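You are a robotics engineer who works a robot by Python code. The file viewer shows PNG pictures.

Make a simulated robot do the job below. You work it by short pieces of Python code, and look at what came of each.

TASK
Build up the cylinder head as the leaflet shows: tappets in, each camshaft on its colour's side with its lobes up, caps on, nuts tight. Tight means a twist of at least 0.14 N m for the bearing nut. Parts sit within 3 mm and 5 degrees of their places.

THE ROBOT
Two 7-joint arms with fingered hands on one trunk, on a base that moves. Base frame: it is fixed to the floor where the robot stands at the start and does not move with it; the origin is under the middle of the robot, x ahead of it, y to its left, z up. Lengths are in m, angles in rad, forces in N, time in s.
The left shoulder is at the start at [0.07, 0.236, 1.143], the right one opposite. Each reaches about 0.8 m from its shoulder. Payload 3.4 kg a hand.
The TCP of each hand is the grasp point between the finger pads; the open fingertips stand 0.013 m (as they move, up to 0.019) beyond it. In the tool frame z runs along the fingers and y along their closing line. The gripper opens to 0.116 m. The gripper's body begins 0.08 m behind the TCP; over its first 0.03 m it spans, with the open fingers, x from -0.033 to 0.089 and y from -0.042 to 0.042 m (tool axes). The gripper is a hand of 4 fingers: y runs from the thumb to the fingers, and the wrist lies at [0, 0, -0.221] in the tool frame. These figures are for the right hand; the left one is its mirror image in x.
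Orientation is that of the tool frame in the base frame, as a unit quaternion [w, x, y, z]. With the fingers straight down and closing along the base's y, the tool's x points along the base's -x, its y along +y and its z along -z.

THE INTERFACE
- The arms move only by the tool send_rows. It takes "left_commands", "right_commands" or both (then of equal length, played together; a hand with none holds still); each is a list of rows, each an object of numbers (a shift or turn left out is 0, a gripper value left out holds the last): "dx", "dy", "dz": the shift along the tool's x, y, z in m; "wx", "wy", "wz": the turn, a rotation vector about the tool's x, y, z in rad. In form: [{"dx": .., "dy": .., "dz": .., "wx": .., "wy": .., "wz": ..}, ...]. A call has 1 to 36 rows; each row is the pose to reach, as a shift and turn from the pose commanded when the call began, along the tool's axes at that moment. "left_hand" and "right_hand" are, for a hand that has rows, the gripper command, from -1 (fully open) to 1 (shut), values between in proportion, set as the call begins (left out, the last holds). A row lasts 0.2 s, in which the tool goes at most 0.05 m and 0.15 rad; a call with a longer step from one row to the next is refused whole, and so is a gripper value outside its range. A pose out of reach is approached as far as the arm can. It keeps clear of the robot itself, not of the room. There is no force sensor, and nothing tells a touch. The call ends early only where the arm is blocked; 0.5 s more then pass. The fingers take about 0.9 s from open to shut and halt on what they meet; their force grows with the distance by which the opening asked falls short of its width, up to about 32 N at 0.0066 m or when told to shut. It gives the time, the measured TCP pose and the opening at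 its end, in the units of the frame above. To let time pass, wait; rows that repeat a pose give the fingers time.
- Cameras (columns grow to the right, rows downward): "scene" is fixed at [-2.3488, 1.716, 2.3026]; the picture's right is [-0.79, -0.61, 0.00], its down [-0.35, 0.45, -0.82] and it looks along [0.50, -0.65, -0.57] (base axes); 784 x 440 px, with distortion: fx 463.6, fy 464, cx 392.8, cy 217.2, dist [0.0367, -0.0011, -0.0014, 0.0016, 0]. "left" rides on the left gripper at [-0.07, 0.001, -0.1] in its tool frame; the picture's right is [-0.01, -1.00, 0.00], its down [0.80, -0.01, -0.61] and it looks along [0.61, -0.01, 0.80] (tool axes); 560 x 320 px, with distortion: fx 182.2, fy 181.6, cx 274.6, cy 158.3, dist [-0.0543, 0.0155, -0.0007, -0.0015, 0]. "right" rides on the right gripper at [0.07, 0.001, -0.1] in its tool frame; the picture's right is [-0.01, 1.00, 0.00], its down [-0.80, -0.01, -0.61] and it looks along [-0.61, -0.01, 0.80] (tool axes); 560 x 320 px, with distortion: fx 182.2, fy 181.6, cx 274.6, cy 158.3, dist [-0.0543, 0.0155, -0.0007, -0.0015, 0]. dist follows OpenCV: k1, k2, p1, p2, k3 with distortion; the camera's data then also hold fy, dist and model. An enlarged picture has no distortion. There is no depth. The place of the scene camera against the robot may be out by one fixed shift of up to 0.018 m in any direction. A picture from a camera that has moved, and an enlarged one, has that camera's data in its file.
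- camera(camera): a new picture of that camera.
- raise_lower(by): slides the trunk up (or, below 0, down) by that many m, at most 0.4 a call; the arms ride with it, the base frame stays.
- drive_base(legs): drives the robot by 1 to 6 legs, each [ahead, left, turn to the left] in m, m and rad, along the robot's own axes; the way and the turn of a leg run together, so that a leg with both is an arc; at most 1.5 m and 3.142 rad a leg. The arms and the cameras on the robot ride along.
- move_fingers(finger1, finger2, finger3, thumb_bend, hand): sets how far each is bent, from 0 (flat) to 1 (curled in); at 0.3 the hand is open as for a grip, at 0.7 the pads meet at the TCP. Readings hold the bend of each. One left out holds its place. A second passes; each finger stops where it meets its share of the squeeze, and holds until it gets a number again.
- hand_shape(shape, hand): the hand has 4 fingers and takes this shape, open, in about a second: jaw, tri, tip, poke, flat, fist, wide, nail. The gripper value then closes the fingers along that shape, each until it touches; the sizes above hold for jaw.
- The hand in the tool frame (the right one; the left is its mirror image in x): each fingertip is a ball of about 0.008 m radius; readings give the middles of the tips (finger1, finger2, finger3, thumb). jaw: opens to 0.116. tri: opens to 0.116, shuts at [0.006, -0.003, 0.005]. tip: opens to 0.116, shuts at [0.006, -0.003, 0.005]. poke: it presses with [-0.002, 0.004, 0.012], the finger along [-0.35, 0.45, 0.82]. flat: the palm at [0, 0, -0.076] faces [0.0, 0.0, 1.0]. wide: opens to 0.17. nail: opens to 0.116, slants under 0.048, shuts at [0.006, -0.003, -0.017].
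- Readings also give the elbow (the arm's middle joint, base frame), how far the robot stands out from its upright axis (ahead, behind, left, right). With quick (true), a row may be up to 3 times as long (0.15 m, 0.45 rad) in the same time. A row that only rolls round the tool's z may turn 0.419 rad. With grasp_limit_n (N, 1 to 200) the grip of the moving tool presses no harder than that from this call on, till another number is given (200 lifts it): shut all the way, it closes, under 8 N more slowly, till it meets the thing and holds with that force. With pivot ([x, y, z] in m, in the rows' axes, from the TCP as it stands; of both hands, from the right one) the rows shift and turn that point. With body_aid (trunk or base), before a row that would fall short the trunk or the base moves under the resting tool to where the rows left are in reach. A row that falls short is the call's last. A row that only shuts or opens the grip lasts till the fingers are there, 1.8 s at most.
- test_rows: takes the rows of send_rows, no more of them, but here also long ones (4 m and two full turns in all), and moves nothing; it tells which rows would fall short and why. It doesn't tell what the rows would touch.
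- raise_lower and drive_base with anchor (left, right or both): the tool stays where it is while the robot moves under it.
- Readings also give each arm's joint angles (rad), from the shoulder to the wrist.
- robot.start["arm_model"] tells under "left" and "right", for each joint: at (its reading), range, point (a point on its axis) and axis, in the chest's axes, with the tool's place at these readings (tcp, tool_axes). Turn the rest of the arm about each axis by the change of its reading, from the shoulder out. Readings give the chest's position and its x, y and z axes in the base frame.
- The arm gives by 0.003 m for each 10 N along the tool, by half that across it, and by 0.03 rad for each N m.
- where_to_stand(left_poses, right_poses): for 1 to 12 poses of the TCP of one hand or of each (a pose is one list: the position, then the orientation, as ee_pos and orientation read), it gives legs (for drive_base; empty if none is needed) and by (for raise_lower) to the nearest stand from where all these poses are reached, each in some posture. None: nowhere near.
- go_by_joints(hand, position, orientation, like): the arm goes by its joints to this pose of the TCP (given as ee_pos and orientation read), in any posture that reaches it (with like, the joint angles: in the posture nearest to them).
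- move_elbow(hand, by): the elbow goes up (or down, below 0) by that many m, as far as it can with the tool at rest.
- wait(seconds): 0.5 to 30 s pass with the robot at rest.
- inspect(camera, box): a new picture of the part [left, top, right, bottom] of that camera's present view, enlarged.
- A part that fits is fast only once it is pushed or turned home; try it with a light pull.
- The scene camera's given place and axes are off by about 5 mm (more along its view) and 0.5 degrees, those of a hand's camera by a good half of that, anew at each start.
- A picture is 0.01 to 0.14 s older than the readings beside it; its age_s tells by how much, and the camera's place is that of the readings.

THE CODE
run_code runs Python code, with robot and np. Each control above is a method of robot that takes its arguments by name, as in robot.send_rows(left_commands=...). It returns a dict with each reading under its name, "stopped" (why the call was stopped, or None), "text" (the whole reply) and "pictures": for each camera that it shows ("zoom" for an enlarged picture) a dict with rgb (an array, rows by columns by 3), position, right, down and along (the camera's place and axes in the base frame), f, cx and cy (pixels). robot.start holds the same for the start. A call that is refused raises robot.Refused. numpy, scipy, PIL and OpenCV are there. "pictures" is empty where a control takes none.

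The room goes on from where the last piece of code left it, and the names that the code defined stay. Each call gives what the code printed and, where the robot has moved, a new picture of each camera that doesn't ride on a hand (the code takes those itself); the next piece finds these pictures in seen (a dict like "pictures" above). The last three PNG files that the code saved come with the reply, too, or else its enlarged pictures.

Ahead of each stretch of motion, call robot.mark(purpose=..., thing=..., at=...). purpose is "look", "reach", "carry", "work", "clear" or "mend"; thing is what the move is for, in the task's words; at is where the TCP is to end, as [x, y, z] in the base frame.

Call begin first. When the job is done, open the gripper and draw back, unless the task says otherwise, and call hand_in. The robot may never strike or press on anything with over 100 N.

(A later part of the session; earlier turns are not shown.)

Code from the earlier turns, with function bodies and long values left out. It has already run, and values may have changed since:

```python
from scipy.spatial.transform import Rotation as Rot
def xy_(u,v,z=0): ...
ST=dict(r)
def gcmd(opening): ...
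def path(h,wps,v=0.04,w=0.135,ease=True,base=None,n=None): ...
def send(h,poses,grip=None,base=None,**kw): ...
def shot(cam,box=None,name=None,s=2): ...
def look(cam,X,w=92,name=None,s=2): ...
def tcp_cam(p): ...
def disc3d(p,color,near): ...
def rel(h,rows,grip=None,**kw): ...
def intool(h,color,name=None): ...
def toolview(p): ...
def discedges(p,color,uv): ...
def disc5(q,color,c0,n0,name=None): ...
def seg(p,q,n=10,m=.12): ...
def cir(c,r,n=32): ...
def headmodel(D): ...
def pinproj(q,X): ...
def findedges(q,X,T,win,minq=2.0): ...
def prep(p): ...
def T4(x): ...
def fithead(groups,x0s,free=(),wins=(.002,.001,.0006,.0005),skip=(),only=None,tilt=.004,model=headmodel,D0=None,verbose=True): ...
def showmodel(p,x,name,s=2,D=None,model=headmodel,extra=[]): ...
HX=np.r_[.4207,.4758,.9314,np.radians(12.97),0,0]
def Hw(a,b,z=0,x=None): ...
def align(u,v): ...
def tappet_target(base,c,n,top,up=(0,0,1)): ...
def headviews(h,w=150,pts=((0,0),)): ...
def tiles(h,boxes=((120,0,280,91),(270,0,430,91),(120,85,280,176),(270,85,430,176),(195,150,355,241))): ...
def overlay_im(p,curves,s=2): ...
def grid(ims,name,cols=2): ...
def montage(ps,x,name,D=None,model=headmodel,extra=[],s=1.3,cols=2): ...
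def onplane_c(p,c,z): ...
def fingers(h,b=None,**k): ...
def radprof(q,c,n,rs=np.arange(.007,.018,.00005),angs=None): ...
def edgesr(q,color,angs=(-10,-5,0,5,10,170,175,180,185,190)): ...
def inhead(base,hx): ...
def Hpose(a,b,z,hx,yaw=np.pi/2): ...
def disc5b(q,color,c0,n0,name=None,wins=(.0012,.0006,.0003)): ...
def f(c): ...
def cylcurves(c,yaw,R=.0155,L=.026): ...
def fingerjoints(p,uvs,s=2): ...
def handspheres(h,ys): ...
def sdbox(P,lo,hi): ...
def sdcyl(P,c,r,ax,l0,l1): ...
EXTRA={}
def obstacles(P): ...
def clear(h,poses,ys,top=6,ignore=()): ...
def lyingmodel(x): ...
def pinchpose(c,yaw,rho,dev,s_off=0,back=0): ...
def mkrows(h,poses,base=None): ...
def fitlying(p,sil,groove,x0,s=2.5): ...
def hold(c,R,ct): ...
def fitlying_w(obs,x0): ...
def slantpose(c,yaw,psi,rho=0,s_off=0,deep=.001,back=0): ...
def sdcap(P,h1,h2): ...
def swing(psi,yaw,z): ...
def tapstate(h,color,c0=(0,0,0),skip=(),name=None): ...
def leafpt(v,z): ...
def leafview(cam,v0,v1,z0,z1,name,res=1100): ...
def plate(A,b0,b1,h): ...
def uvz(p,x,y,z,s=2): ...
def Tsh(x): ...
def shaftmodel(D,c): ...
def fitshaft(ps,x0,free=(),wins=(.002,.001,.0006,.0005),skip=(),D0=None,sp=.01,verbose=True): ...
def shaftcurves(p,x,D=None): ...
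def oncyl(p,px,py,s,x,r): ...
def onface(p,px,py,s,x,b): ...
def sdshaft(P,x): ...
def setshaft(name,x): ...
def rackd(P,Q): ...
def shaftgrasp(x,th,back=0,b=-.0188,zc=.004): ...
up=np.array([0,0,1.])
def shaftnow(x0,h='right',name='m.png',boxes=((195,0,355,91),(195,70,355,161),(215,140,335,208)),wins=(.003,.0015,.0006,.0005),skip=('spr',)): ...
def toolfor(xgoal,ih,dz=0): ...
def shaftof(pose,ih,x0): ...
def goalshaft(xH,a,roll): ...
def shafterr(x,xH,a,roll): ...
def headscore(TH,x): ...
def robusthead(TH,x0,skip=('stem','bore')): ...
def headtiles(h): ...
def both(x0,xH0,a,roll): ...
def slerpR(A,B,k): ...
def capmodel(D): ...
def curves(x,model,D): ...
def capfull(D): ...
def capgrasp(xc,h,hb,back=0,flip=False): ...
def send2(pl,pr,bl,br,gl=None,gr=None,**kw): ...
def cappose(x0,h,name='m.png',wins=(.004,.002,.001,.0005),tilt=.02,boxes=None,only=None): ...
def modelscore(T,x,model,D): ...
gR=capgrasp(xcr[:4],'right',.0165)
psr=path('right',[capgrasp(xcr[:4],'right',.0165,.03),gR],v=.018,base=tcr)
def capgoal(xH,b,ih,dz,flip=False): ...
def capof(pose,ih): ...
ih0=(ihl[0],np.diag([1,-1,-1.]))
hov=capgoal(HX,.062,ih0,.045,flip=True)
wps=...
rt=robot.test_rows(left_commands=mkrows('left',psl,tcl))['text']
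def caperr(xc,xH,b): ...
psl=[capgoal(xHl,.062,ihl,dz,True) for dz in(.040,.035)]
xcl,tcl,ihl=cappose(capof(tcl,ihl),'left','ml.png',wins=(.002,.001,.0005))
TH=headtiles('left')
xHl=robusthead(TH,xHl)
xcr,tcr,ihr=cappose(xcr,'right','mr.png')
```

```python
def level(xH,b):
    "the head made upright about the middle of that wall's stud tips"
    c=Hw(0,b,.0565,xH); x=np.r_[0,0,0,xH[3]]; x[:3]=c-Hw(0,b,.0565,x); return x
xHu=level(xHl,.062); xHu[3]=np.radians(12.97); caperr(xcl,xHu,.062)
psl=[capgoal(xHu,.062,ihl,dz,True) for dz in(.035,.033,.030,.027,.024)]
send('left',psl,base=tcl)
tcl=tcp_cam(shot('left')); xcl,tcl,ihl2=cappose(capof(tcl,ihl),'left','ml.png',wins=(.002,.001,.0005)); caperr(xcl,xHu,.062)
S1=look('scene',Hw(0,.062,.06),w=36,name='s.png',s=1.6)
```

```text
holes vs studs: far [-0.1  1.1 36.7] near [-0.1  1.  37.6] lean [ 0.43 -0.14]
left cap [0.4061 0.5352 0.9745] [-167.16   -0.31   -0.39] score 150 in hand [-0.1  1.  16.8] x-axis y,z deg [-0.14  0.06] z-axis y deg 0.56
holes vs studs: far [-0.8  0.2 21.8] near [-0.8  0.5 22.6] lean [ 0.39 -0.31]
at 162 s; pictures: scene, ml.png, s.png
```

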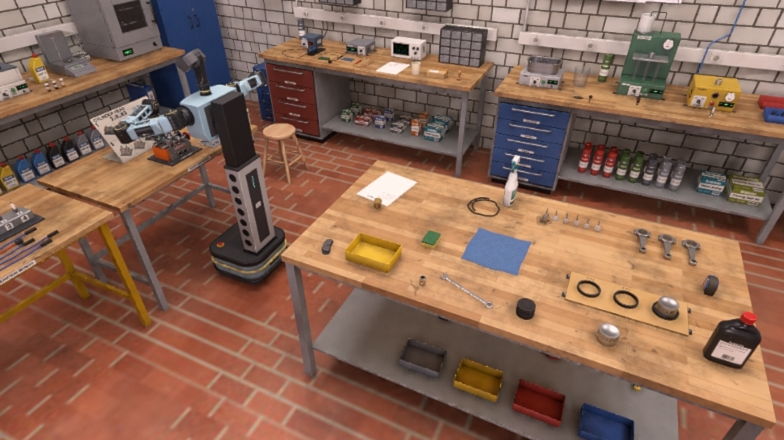

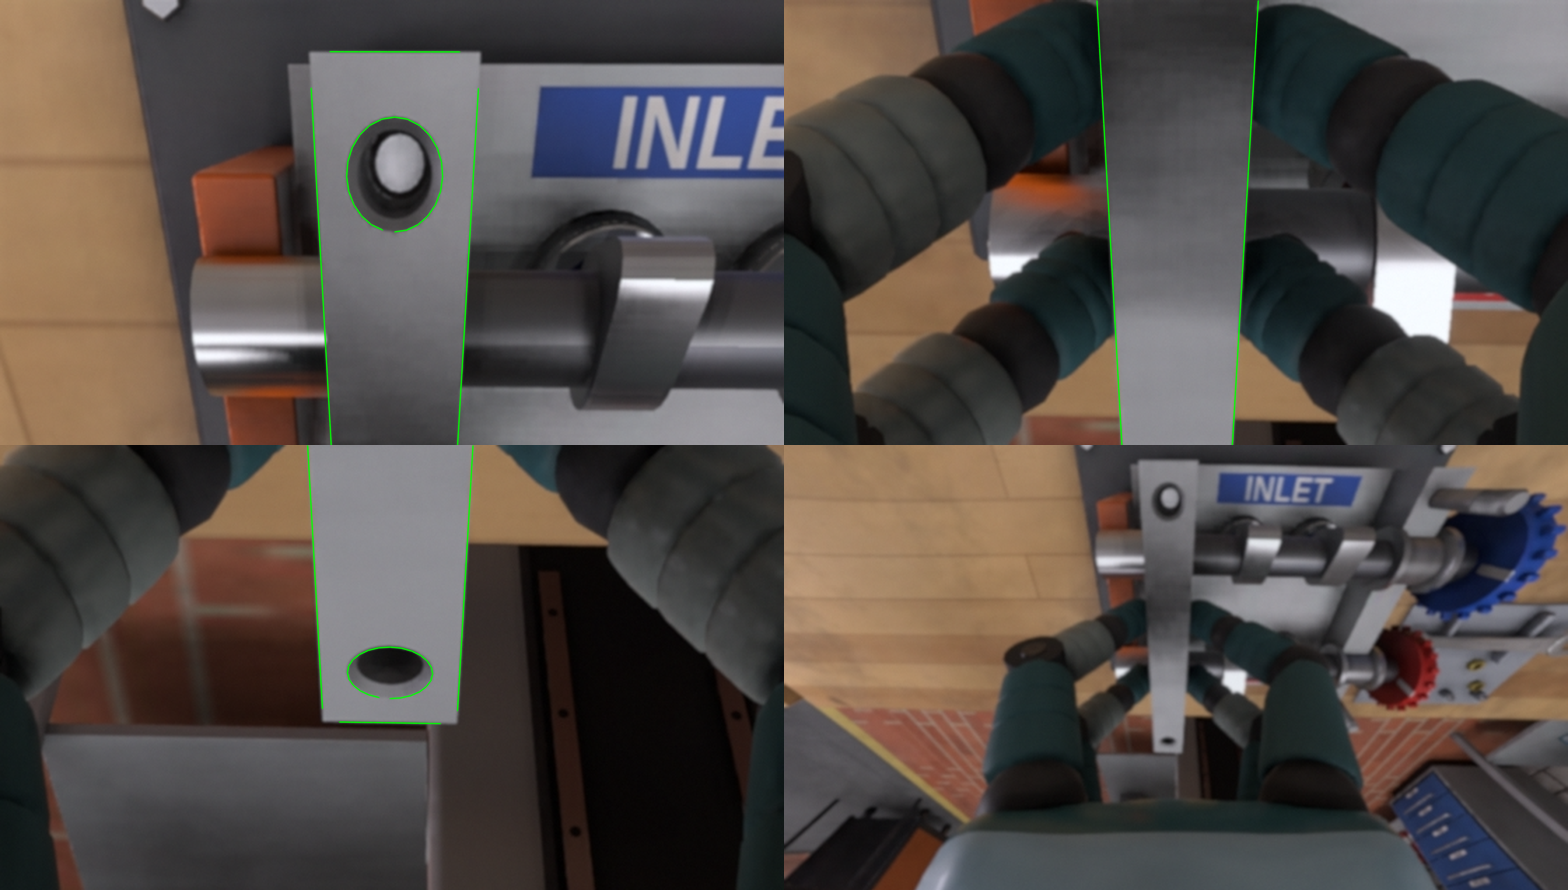

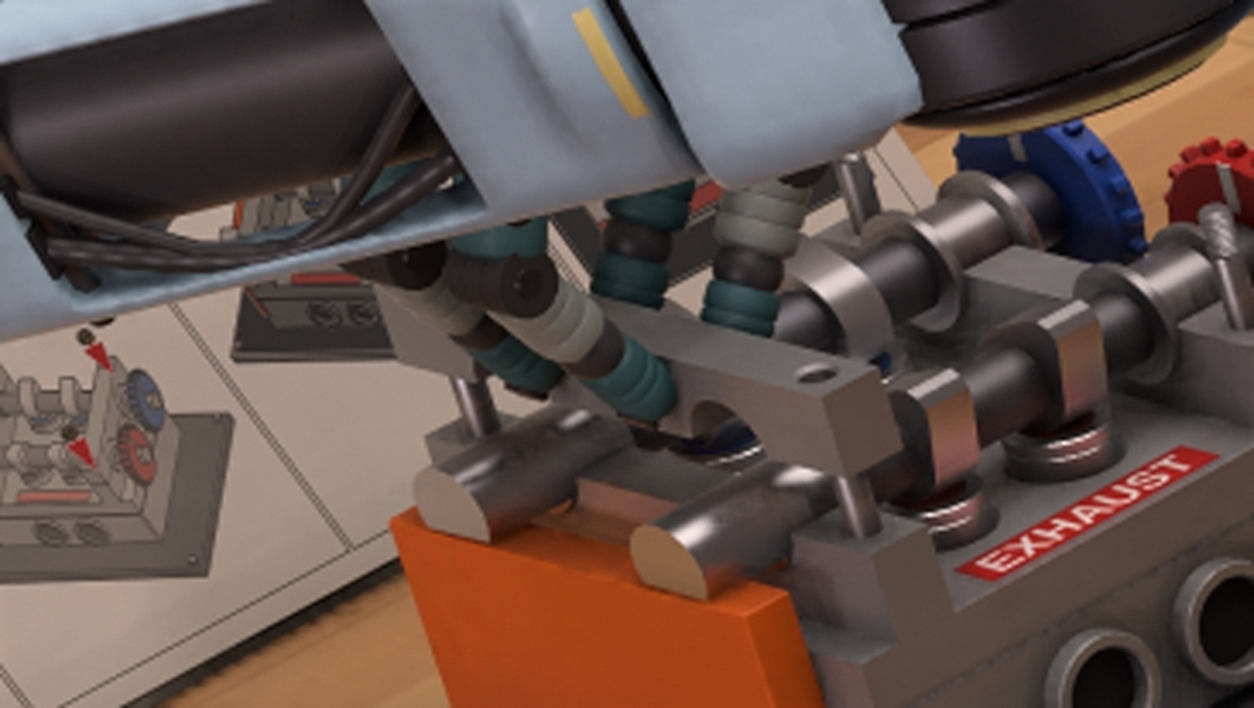

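```python
TH=headtiles('left'); xHl=robusthead(TH,xHl); xHu=level(xHl,.062); xHu[3]=np.radians(12.95); e=caperr(xcl,xHu,.062)
ihl=ihl2; d=-e.mean(0)/1000; R_=T4(xHu)[0]
psl=[(tcl[0]+R_@[d[0]*.8,d[1]*.6,z],tcl[1]) for z in(-.005,-.011,-.016,-.0195,max(d[2],-.024)-.0003)]
send('left',psl,base=tcl)
tcl=tcp_cam(shot('left')); xcl,tcl,ihl2=cappose(capof(tcl,ihl),'left','ml.png',wins=(.002,.001,.0005))
TH=headtiles('left'); xHl=robusthead(TH,xHl); caperr(xcl,xHl,.062)
S1=look('scene',Hw(0,.062,.04),w=36,name='s.png',s=1.6)
```

```text
head [0.42   0.4743 0.9289] [12.84  0.    0.44] scores [157, 157, 113, 81, 66]
holes vs studs: far [-0.4  0.4 20.6] near [-0.4  0.6 21.5] lean [ 0.39 -0.31]
left cap [0.407  0.5345 0.9564] [-167.25   -0.37   -0.18] score 134 in hand [-0.2  0.9 16.8] x-axis y,z deg [-0.15  0.23] z-axis y deg 0.49
head [0.4208 0.4723 0.9302] [12.81  0.18 -0.  ] scores [96, 82, 67, 46, 33]
holes vs studs: far [0.3 1.8 1.4] near [0.3 1.9 1.8] lean [ 0.18 -0.19]
at 163 s; pictures: scene, ml.png, s.png
```

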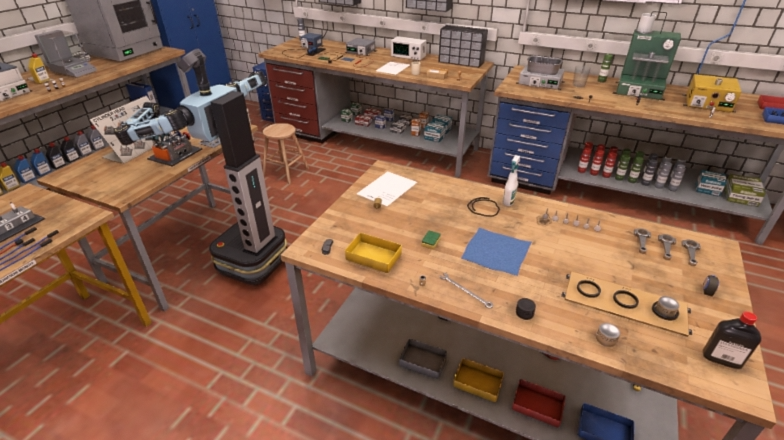

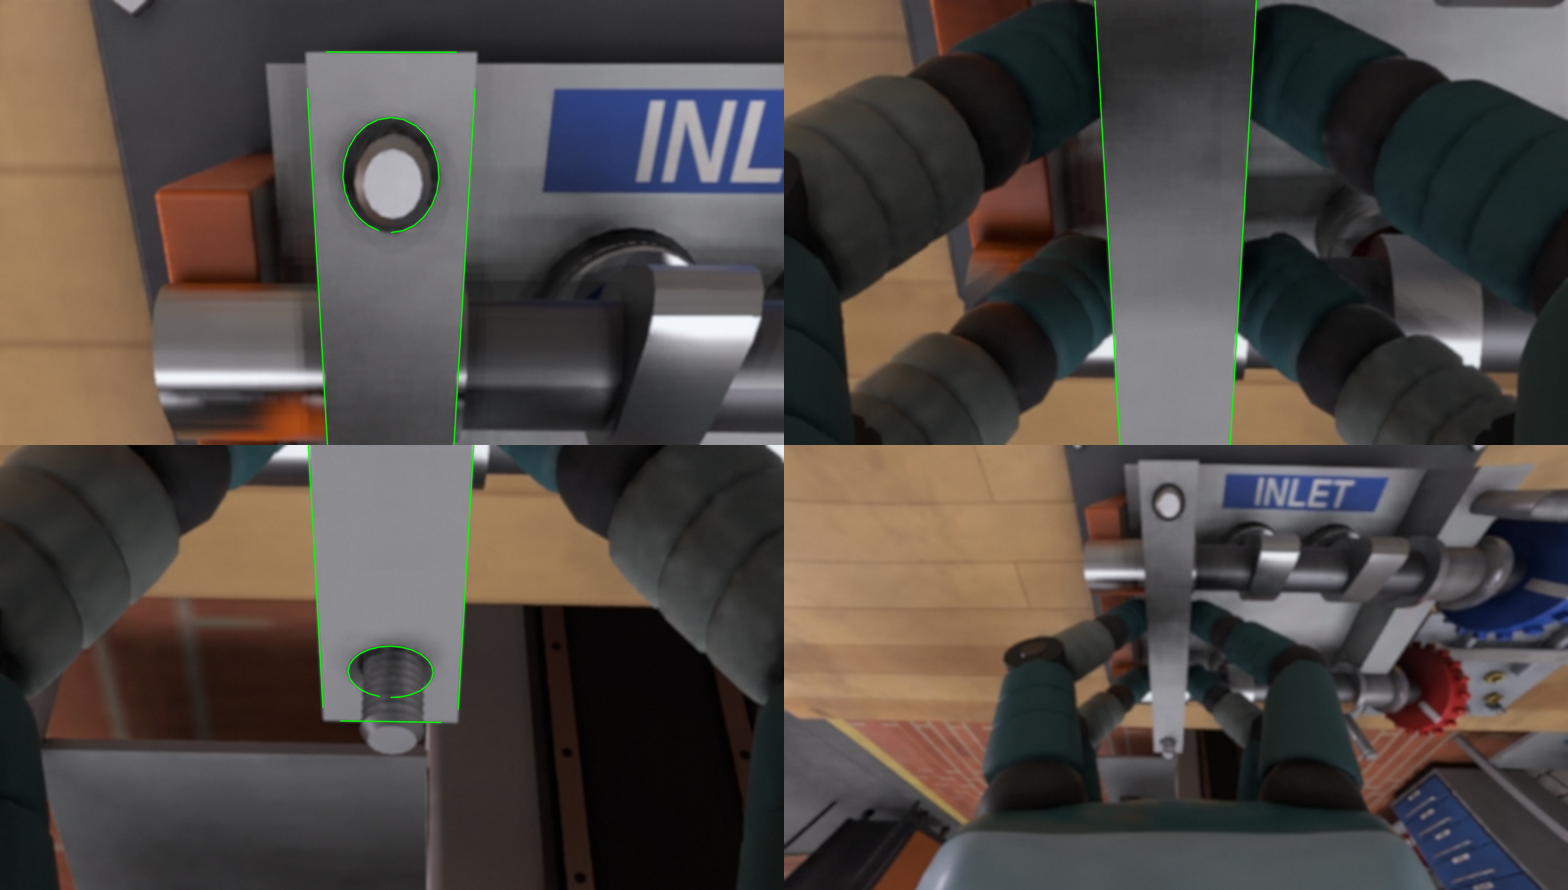

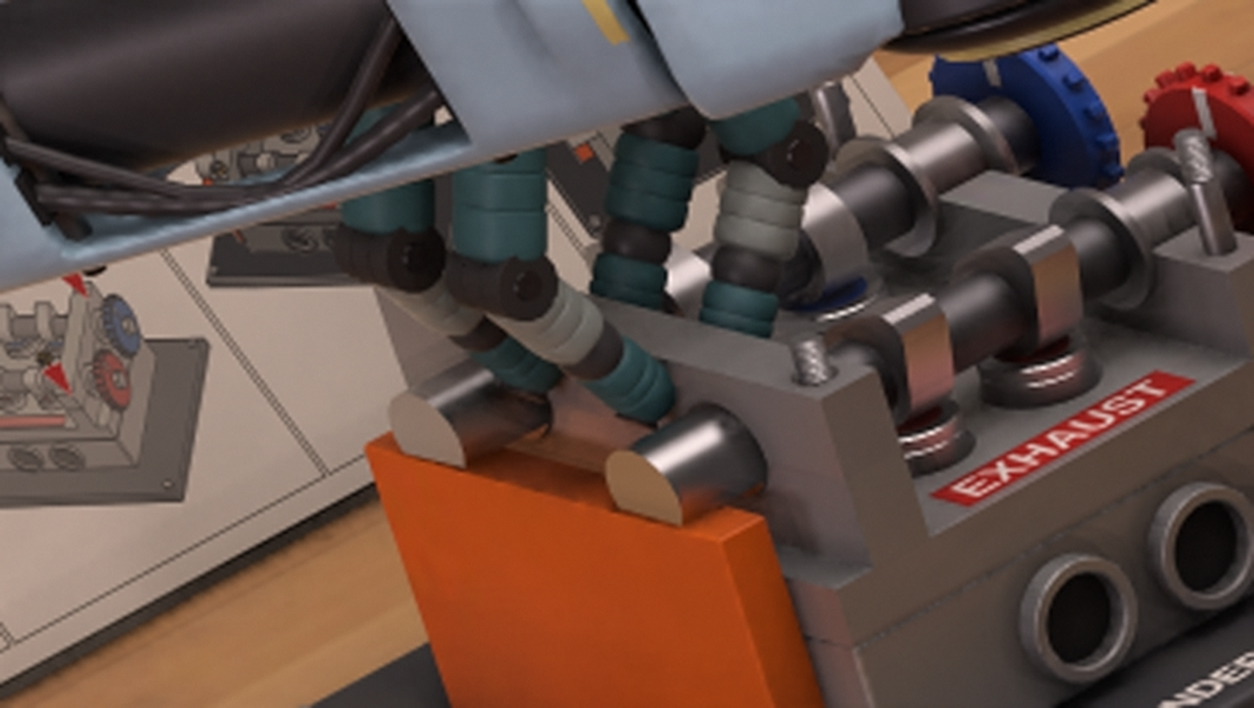

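```python
robot.mark(purpose='clear',thing='left cap',at=[float(a) for a in xy_(.50,.70,1.04)])
rel('left',[(0,0,.0003,0,0,0)],gcmd(.032))
tcl=tcp_cam(shot('left')); xcl,tcl,ihl2=cappose(xcl,'left','ml.png',wins=(.002,.001,.0005))
psl=[(tcl[0]+.012*up,tcl[1])]; psl+=path('left',[(tcl[0]+.05*up,tcl[1]),(tcl[0]+xy_(0,.05,.075),tcl[1]),(xy_(.50,.70,1.04),tcl[1])],v=.04,base=psl[-1])
tcr=tcp_cam(shot('right')); ih0=(ihr[0],np.diag([1,-1,-1.]))
hov=capgoal(HX,-.062,ih0,.045)
wps=[(tcr[0]+.05*up,tcr[1]),(xy_(.495,-.06,1.0),slerpR(tcr[1],hov[1],.3)),(hov[0]+xy_(0,-.09,.03),hov[1]),(hov[0]+xy_(0,-.015,.02),hov[1]),hov]
psr=path('right',wps,v=.038,base=tcr); print(len(psl),len(psr)); clear('right',psr,[.014]*4)
for pz in psr:
    R,t=T4(capof(pz,ihr)); S=np.array([[a,0,.009] for a in np.linspace(-.066,.066,12)]); O=obstacles(S@R.T+t); m={k:v.min()-.011 for k,v in O.items()}; k=min(m,key=m.get); print(k,round(m[k]*1000),end='; ')
n=max(len(psl),len(psr)); rt=robot.test_rows(left_commands=mkrows('left',psl+[psl[-1]]*(n-len(psl)),tcl),right_commands=mkrows('right',psr+[psr[-1]]*(n-len(psr)),tcr))['text']; print(rt)
```

```text
left cap [0.407  0.5337 0.9566] [-167.17   -0.42   -0.24] score 135 in hand [ 0.1  1.3 16.1] x-axis y,z deg [-0.11  0.21] z-axis y deg 0.52
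11 16
clear mm: [('blue', 27.5, 'f1_0', 15), ('red', 27.7, 'f2_0', 15), ('bench', 29.6, 'f2_0', 0), ('stud', 43.2, 'f1_0', 15), ('bluecore', 45.3, 'th_0', 15), ('redcore', 46.0, 'f3_0', 15)]
bench 20; bench 56; rack 67; rack 63; rack 70; rack 82; rack 102; rack 101; rack 106; rack 116; red 107; blue 77; blue 52; blue 38; stud 23; stud 11; every row is in reach
left fingertips at the last pose, as now bent (base frame): [[0.339, 0.826, 1.035], [0.302, 0.818, 1.035], [0.313, 0.771, 1.034], [0.349, 0.779, 1.034]]
right fingertips at the last pose, as now bent (base frame): [[0.455, 0.403, 1.02], [0.418, 0.395, 1.02], [0.412, 0.422, 1.02], [0.449, 0.43, 1.02]]
at 164 s; pictures: scene, ml.png
```

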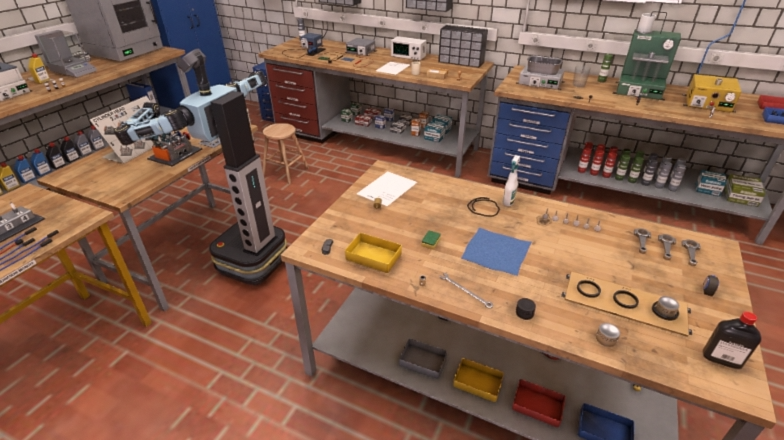

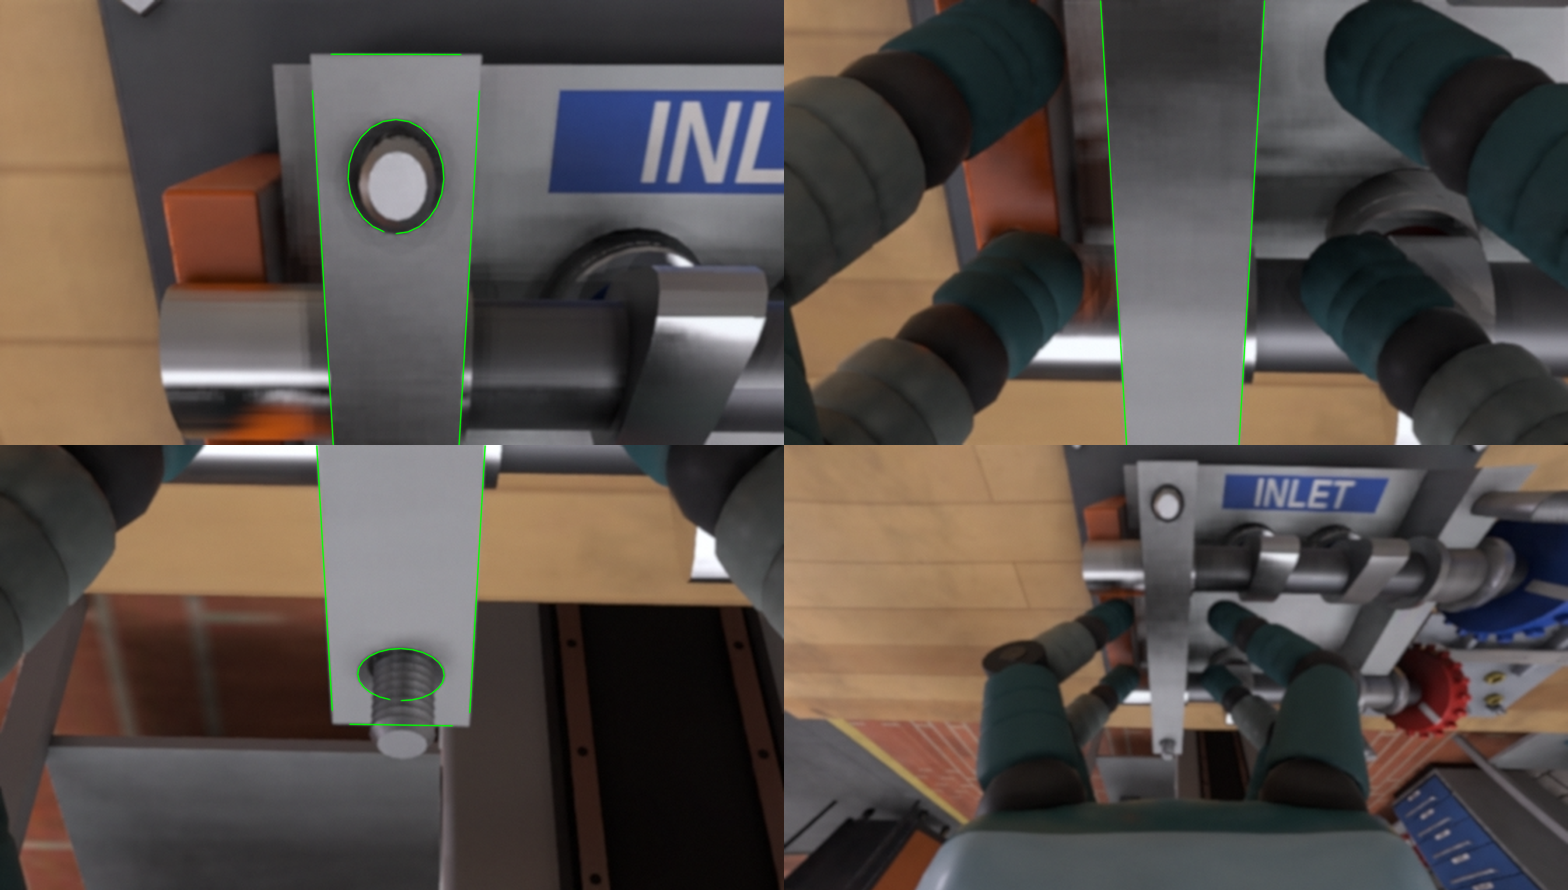

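```python
robot.mark(purpose='carry',thing='right cap',at=[float(a) for a in hov[0]])
send2(psl,psr,tcl,tcr); print(ST['right_joint angles'],ST['right_opening'])
tcr=tcp_cam(shot('right')); xcr,tcr,ihr=cappose(capof(tcr,ihr),'right','mr.png',wins=(.002,.001,.0005))
def headtiles2(h): return [shot(h,b) for b in((20,0,180,91),(130,0,290,91),(270,0,430,91),(60,80,220,171),(150,90,310,181))]
TH=headtiles2('right'); xH=robusthead(TH,HX); montage(TH[:4],xH,'h.png',s=1.3); caperr(xcr,xH,-.062)
```

```text
[1.688, 0.377, -1.618, 1.847, -1.471, 1.536, -0.098] 0.0155
right cap [0.4336 0.4145 1.0049] [13.33  0.38  0.23] score 131 in hand [-0.2  0.8 19.8] x-axis y,z deg [-0.38  0.28] z-axis y deg 0.5
head [0.4202 0.4755 0.9304] [12.96 -0.23  0.33] scores [217, 217, 118, 112, 103]
holes vs studs: far [-1.  -0.3 49.8] near [-1.  -1.2 49.6] lean [-0.1  -0.61]
at 169 s; pictures: scene, mr.png, h.png
```

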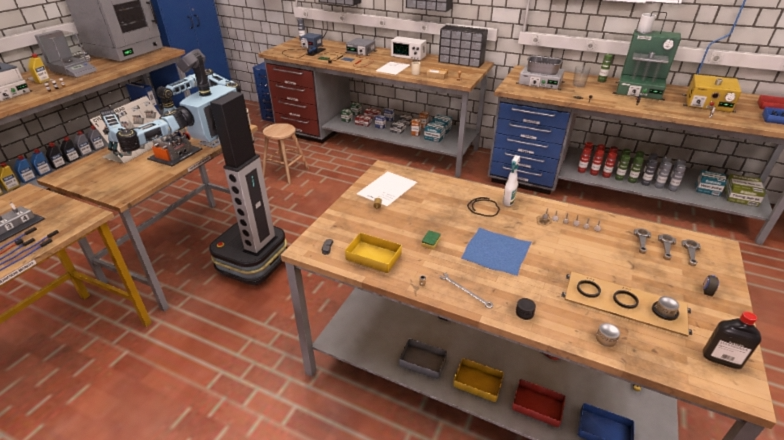

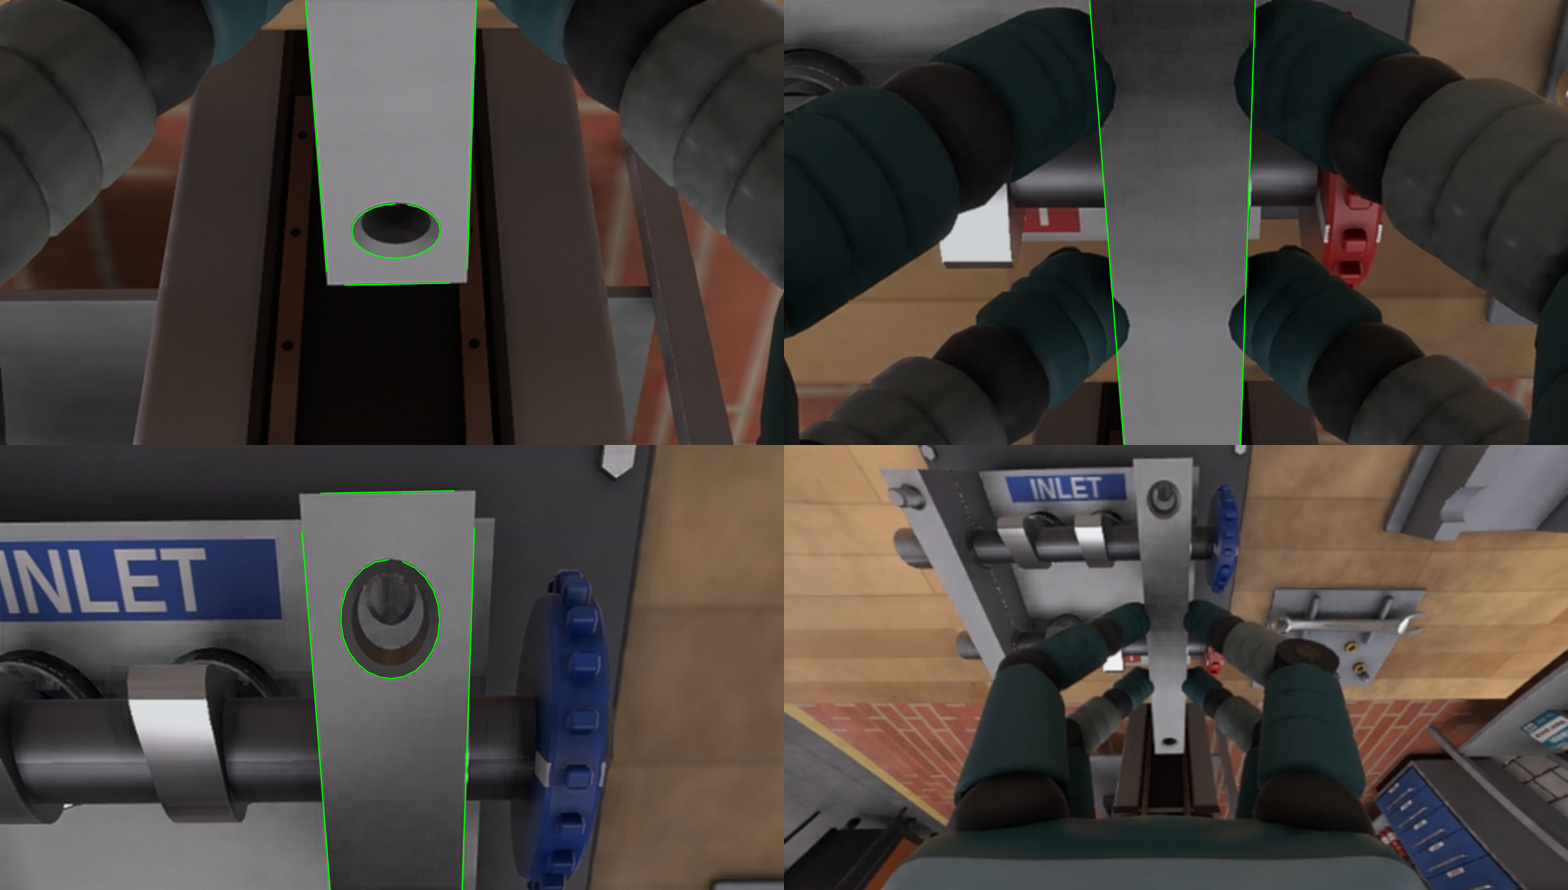

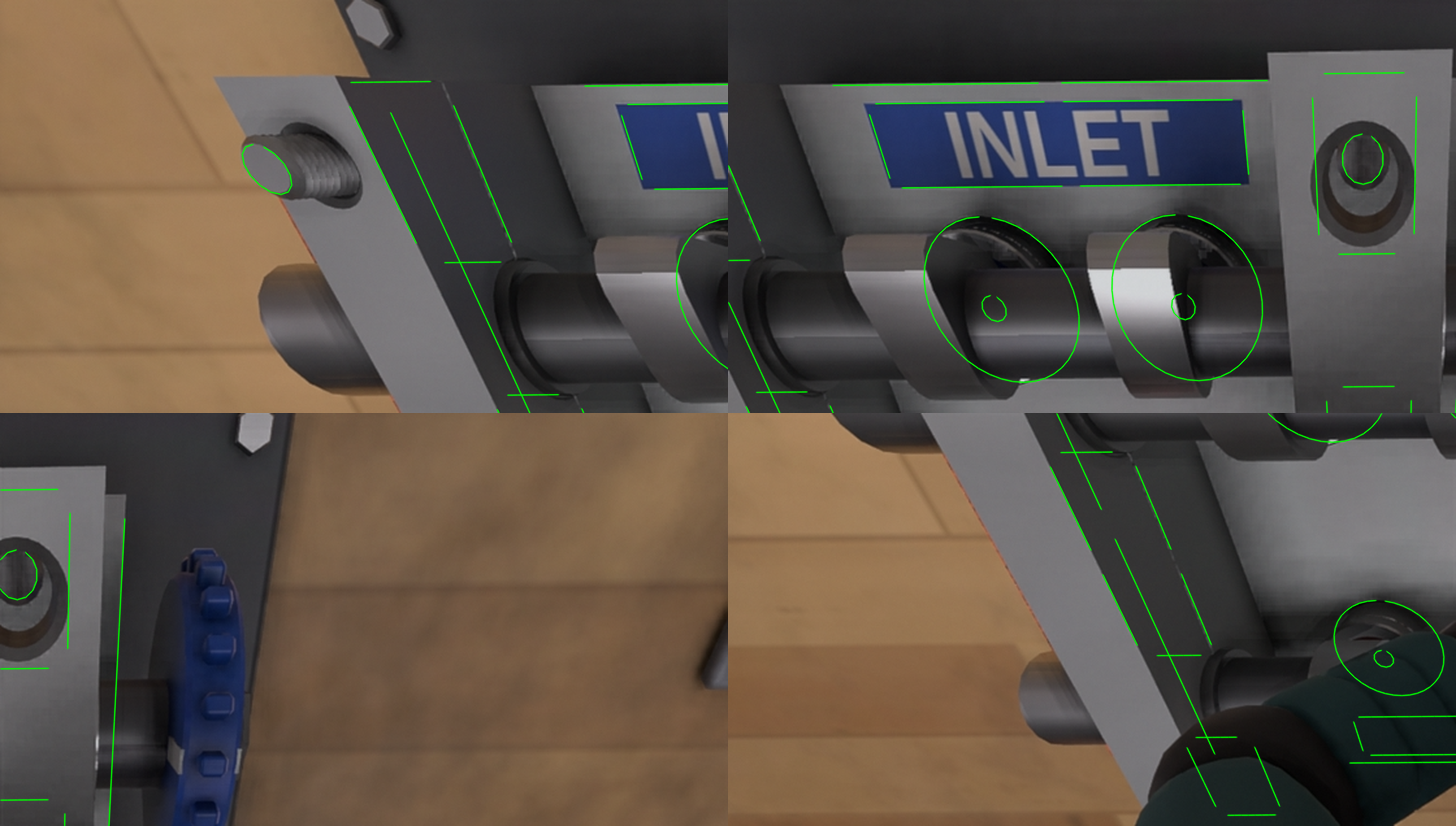

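```python
xHu=level(xH,-.062); ihr_=(ihr[0],ihr[1])
psr=[capgoal(xHu,-.062,ihr,dz) for dz in(.042,.0355)]; send('right',psr,base=tcr)
tcr=tcp_cam(shot('right')); xcr,tcr,ihr=cappose(capof(tcr,ihr),'right','mr.png',wins=(.002,.001,.0005)); print(ST['right_opening'],ST['right_fingertips'])
TH=headtiles2('right'); xH=robusthead(TH,xH); xHu=level(xH,-.062); e=caperr(xcr,xHu,-.062)
```

```text
right cap [0.4327 0.4151 0.9915] [13.36  0.29  0.2 ] score 135 in hand [-0.2  0.8 19.9] x-axis y,z deg [-0.38  0.31] z-axis y deg 0.39
0.0155 [[0.0194, 0.0147, 0.0049], [-0.0189, 0.0152, 0.0035], [-0.0191, -0.0127, 0.0041], [0.0173, -0.0129, 0.0039]]
head [0.4206 0.4761 0.9315] [12.92 -0.08 -0.49] scores [171, 164, 99, 90, 82]
holes vs studs: far [-1.4  0.2 35.1] near [-1.4 -0.8 35.6] lean [ 0.2  -0.29]
at 170 s; pictures: scene, mr.png
```

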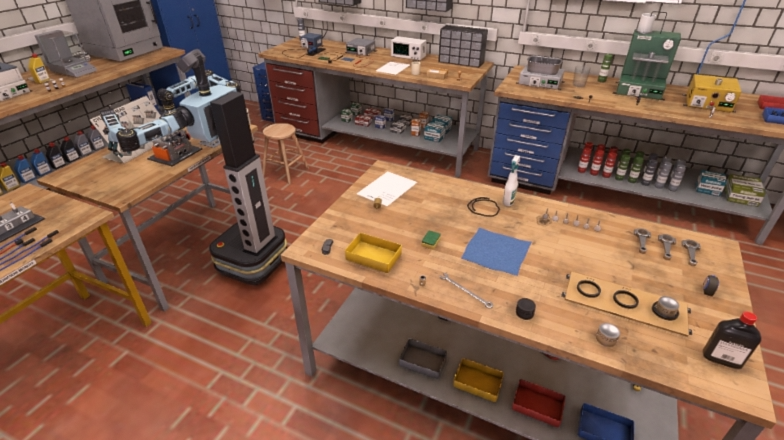

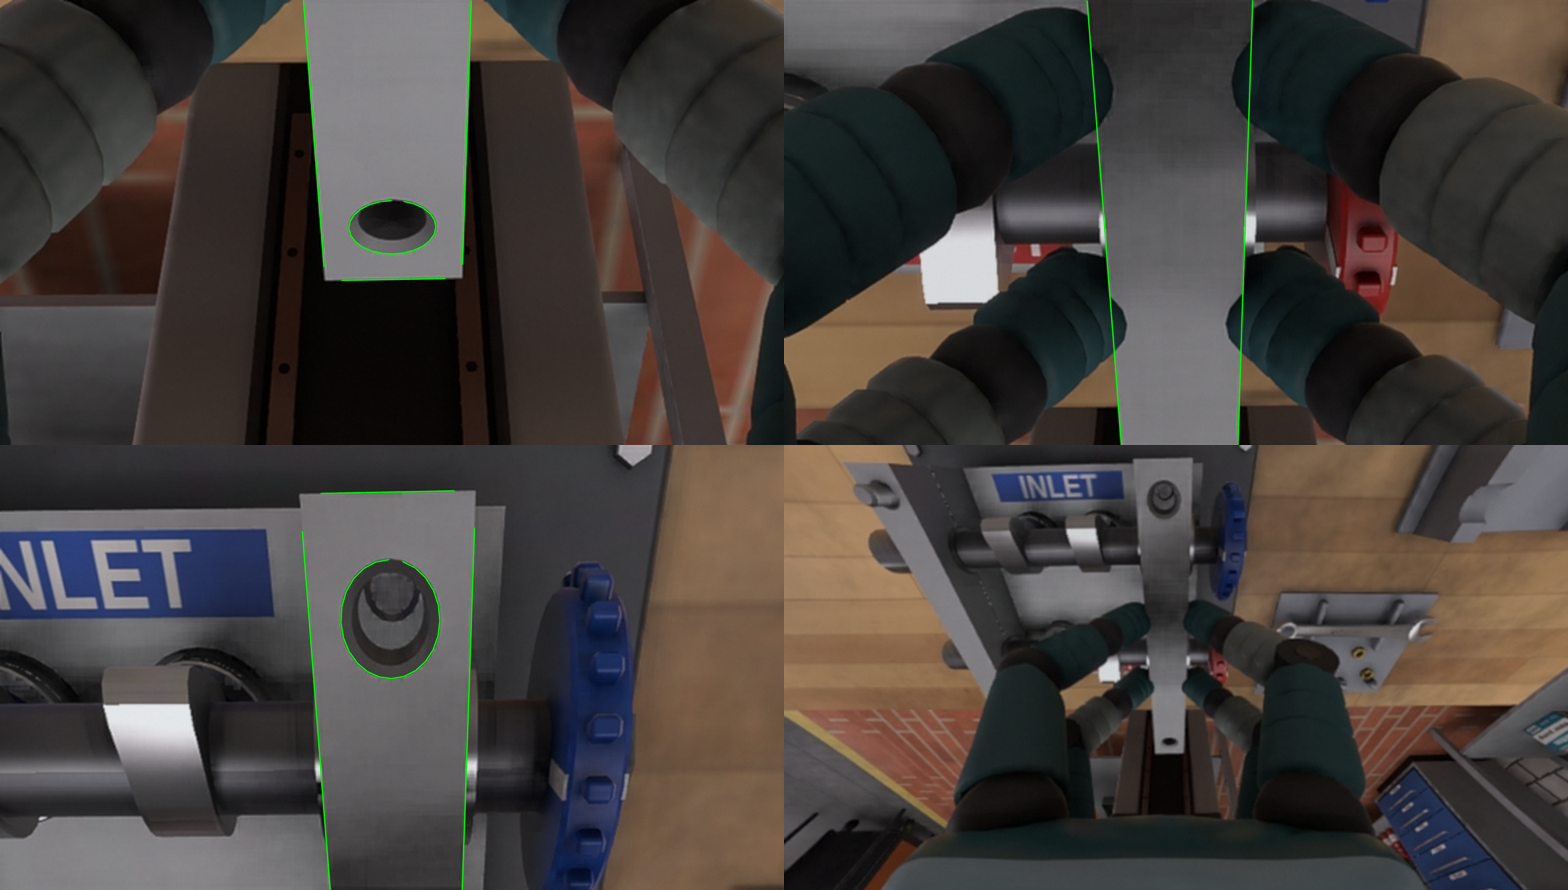

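```python
psr=[capgoal(xHu,-.062,ihr,.0345)]; send('right',psr,base=tcr)
tcr=tcp_cam(shot('right')); xcr,tcr,ihr=cappose(capof(tcr,ihr),'right','mr.png',wins=(.002,.001,.0005))
TH=headtiles2('right'); xH=robusthead(TH,xH); xHu=level(xH,-.062); e=caperr(xcr,xHu,-.062)
if np.abs(e[:,:2]).max()<.9:
    d=-e.mean(0)/1000; R_=T4(xHu)[0]
    send('right',[(tcr[0]+R_@[d[0],d[1],z],tcr[1]) for z in(-.002,-.005,-.009,-.013)],base=tcr)
    tcr=tcp_cam(shot('right')); xcr,tcr,ihr2=cappose(capof(tcr,ihr),'right','mr.png',wins=(.002,.001,.0005))
    TH=headtiles2('right'); xH=robusthead(TH,xH); xHu=level(xH,-.062); e=caperr(xcr,xHu,-.062)
```

```text
right cap [0.4356 0.4151 0.9891] [12.8  -0.19  0.1 ] score 132 in hand [-0.2  0.8 19.9] x-axis y,z deg [-0.38  0.3 ] z-axis y deg 0.43
head [0.4213 0.4761 0.9311] [12.69  0.62  0.17] scores [169, 164, 115, 100, 90]
holes vs studs: far [ 0.4  0.1 34. ] near [ 0.4 -0.1 34.2] lean [0.1  0.19]
right cap [0.4352 0.4153 0.9762] [12.94 -0.13  0.33] score 137 in hand [-0.3  0.6 19.9] x-axis y,z deg [-0.5   0.59] z-axis y deg 0.46
head [0.4211 0.4762 0.9315] [12.99 -0.1   0.29] scores [171, 163, 119, 81, 71]
holes vs studs: far [-0.2 -0.6 19.7] near [-0.2 -0.5 20.4] lean [0.33 0.13]
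at 172 s; pictures: scene, mr.png
```

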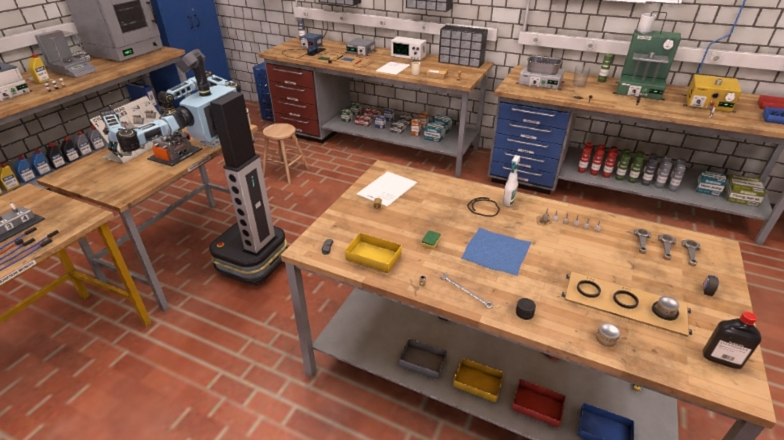

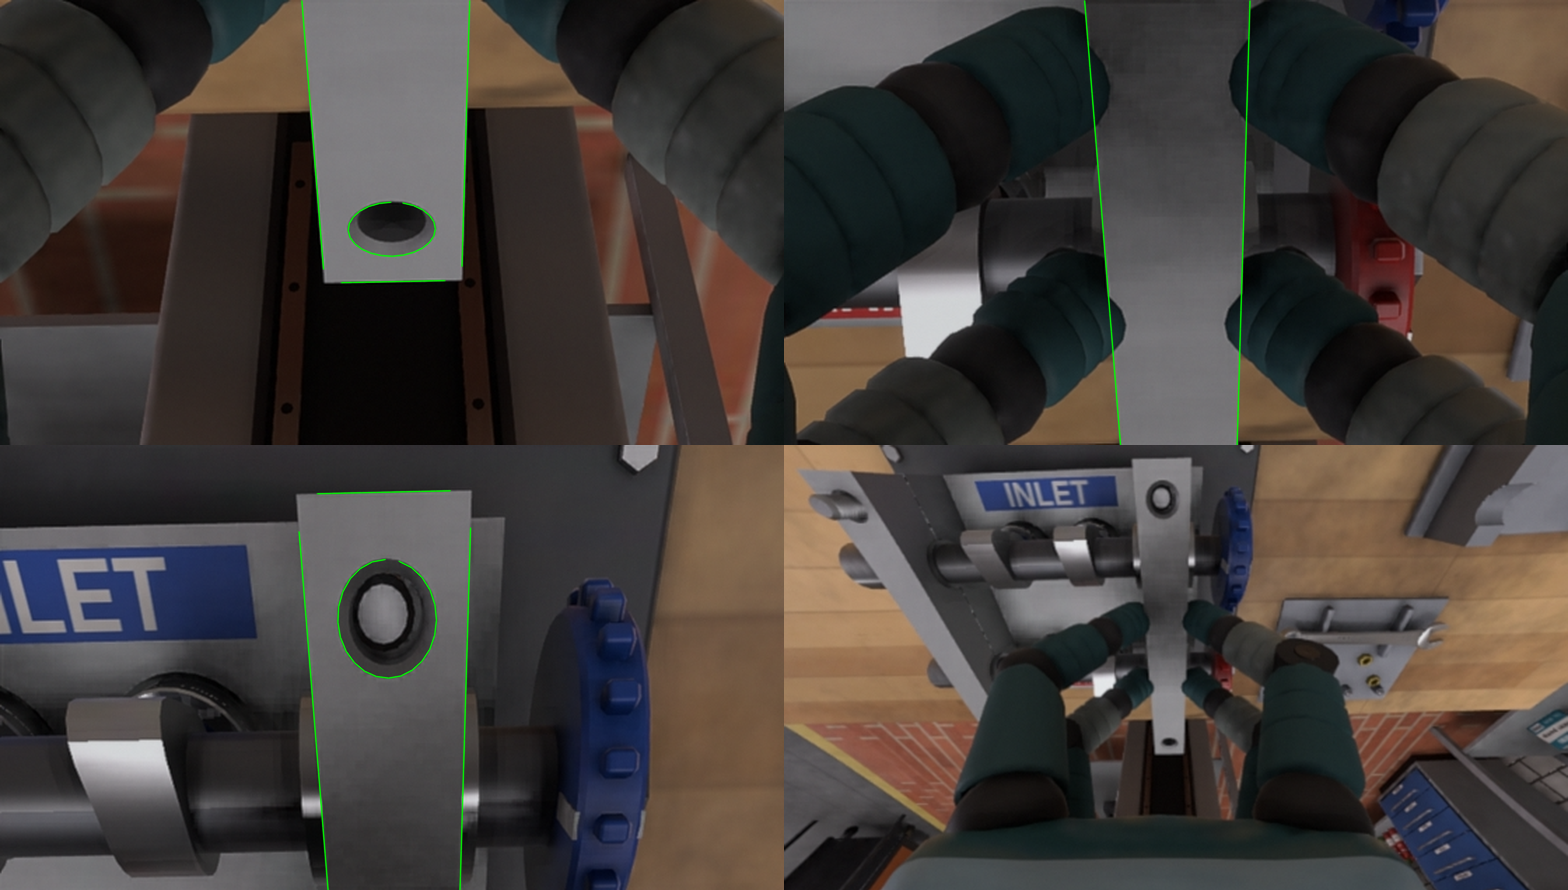

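```python
ihr=ihr2; R_=T4(xHu)[0]
send('right',[(tcr[0]+R_@[.0001,.0004,z],tcr[1]) for z in(-.005,-.011,-.0155,-.018)],base=tcr)
tcr=tcp_cam(shot('right')); xcr,tcr,ihr2=cappose(capof(tcr,ihr),'right','mr.png',wins=(.002,.001,.0005))
TH=headtiles2('right'); xH=robusthead(TH,xH); xHu=level(xH,-.062); e=caperr(xcr,xHu,-.062)
S1=look('scene',Hw(0,0,.03),w=44,name='s.png',s=1.7)
```

```text
right cap [0.4343 0.4146 0.957 ] [13.03 -0.42  0.52] score 129 in hand [-0.4  0.6 19.9] x-axis y,z deg [-0.52  0.77] z-axis y deg 0.15
head [0.4198 0.4753 0.9302] [13.03 -0.05  0.35] scores [153, 152, 136, 111, 73]
holes vs studs: far [ 0.1 -0.5  1.6] near [ 0.1 -0.4  2.8] lean [0.52 0.42]
at 173 s; pictures: scene, mr.png, s.png
```

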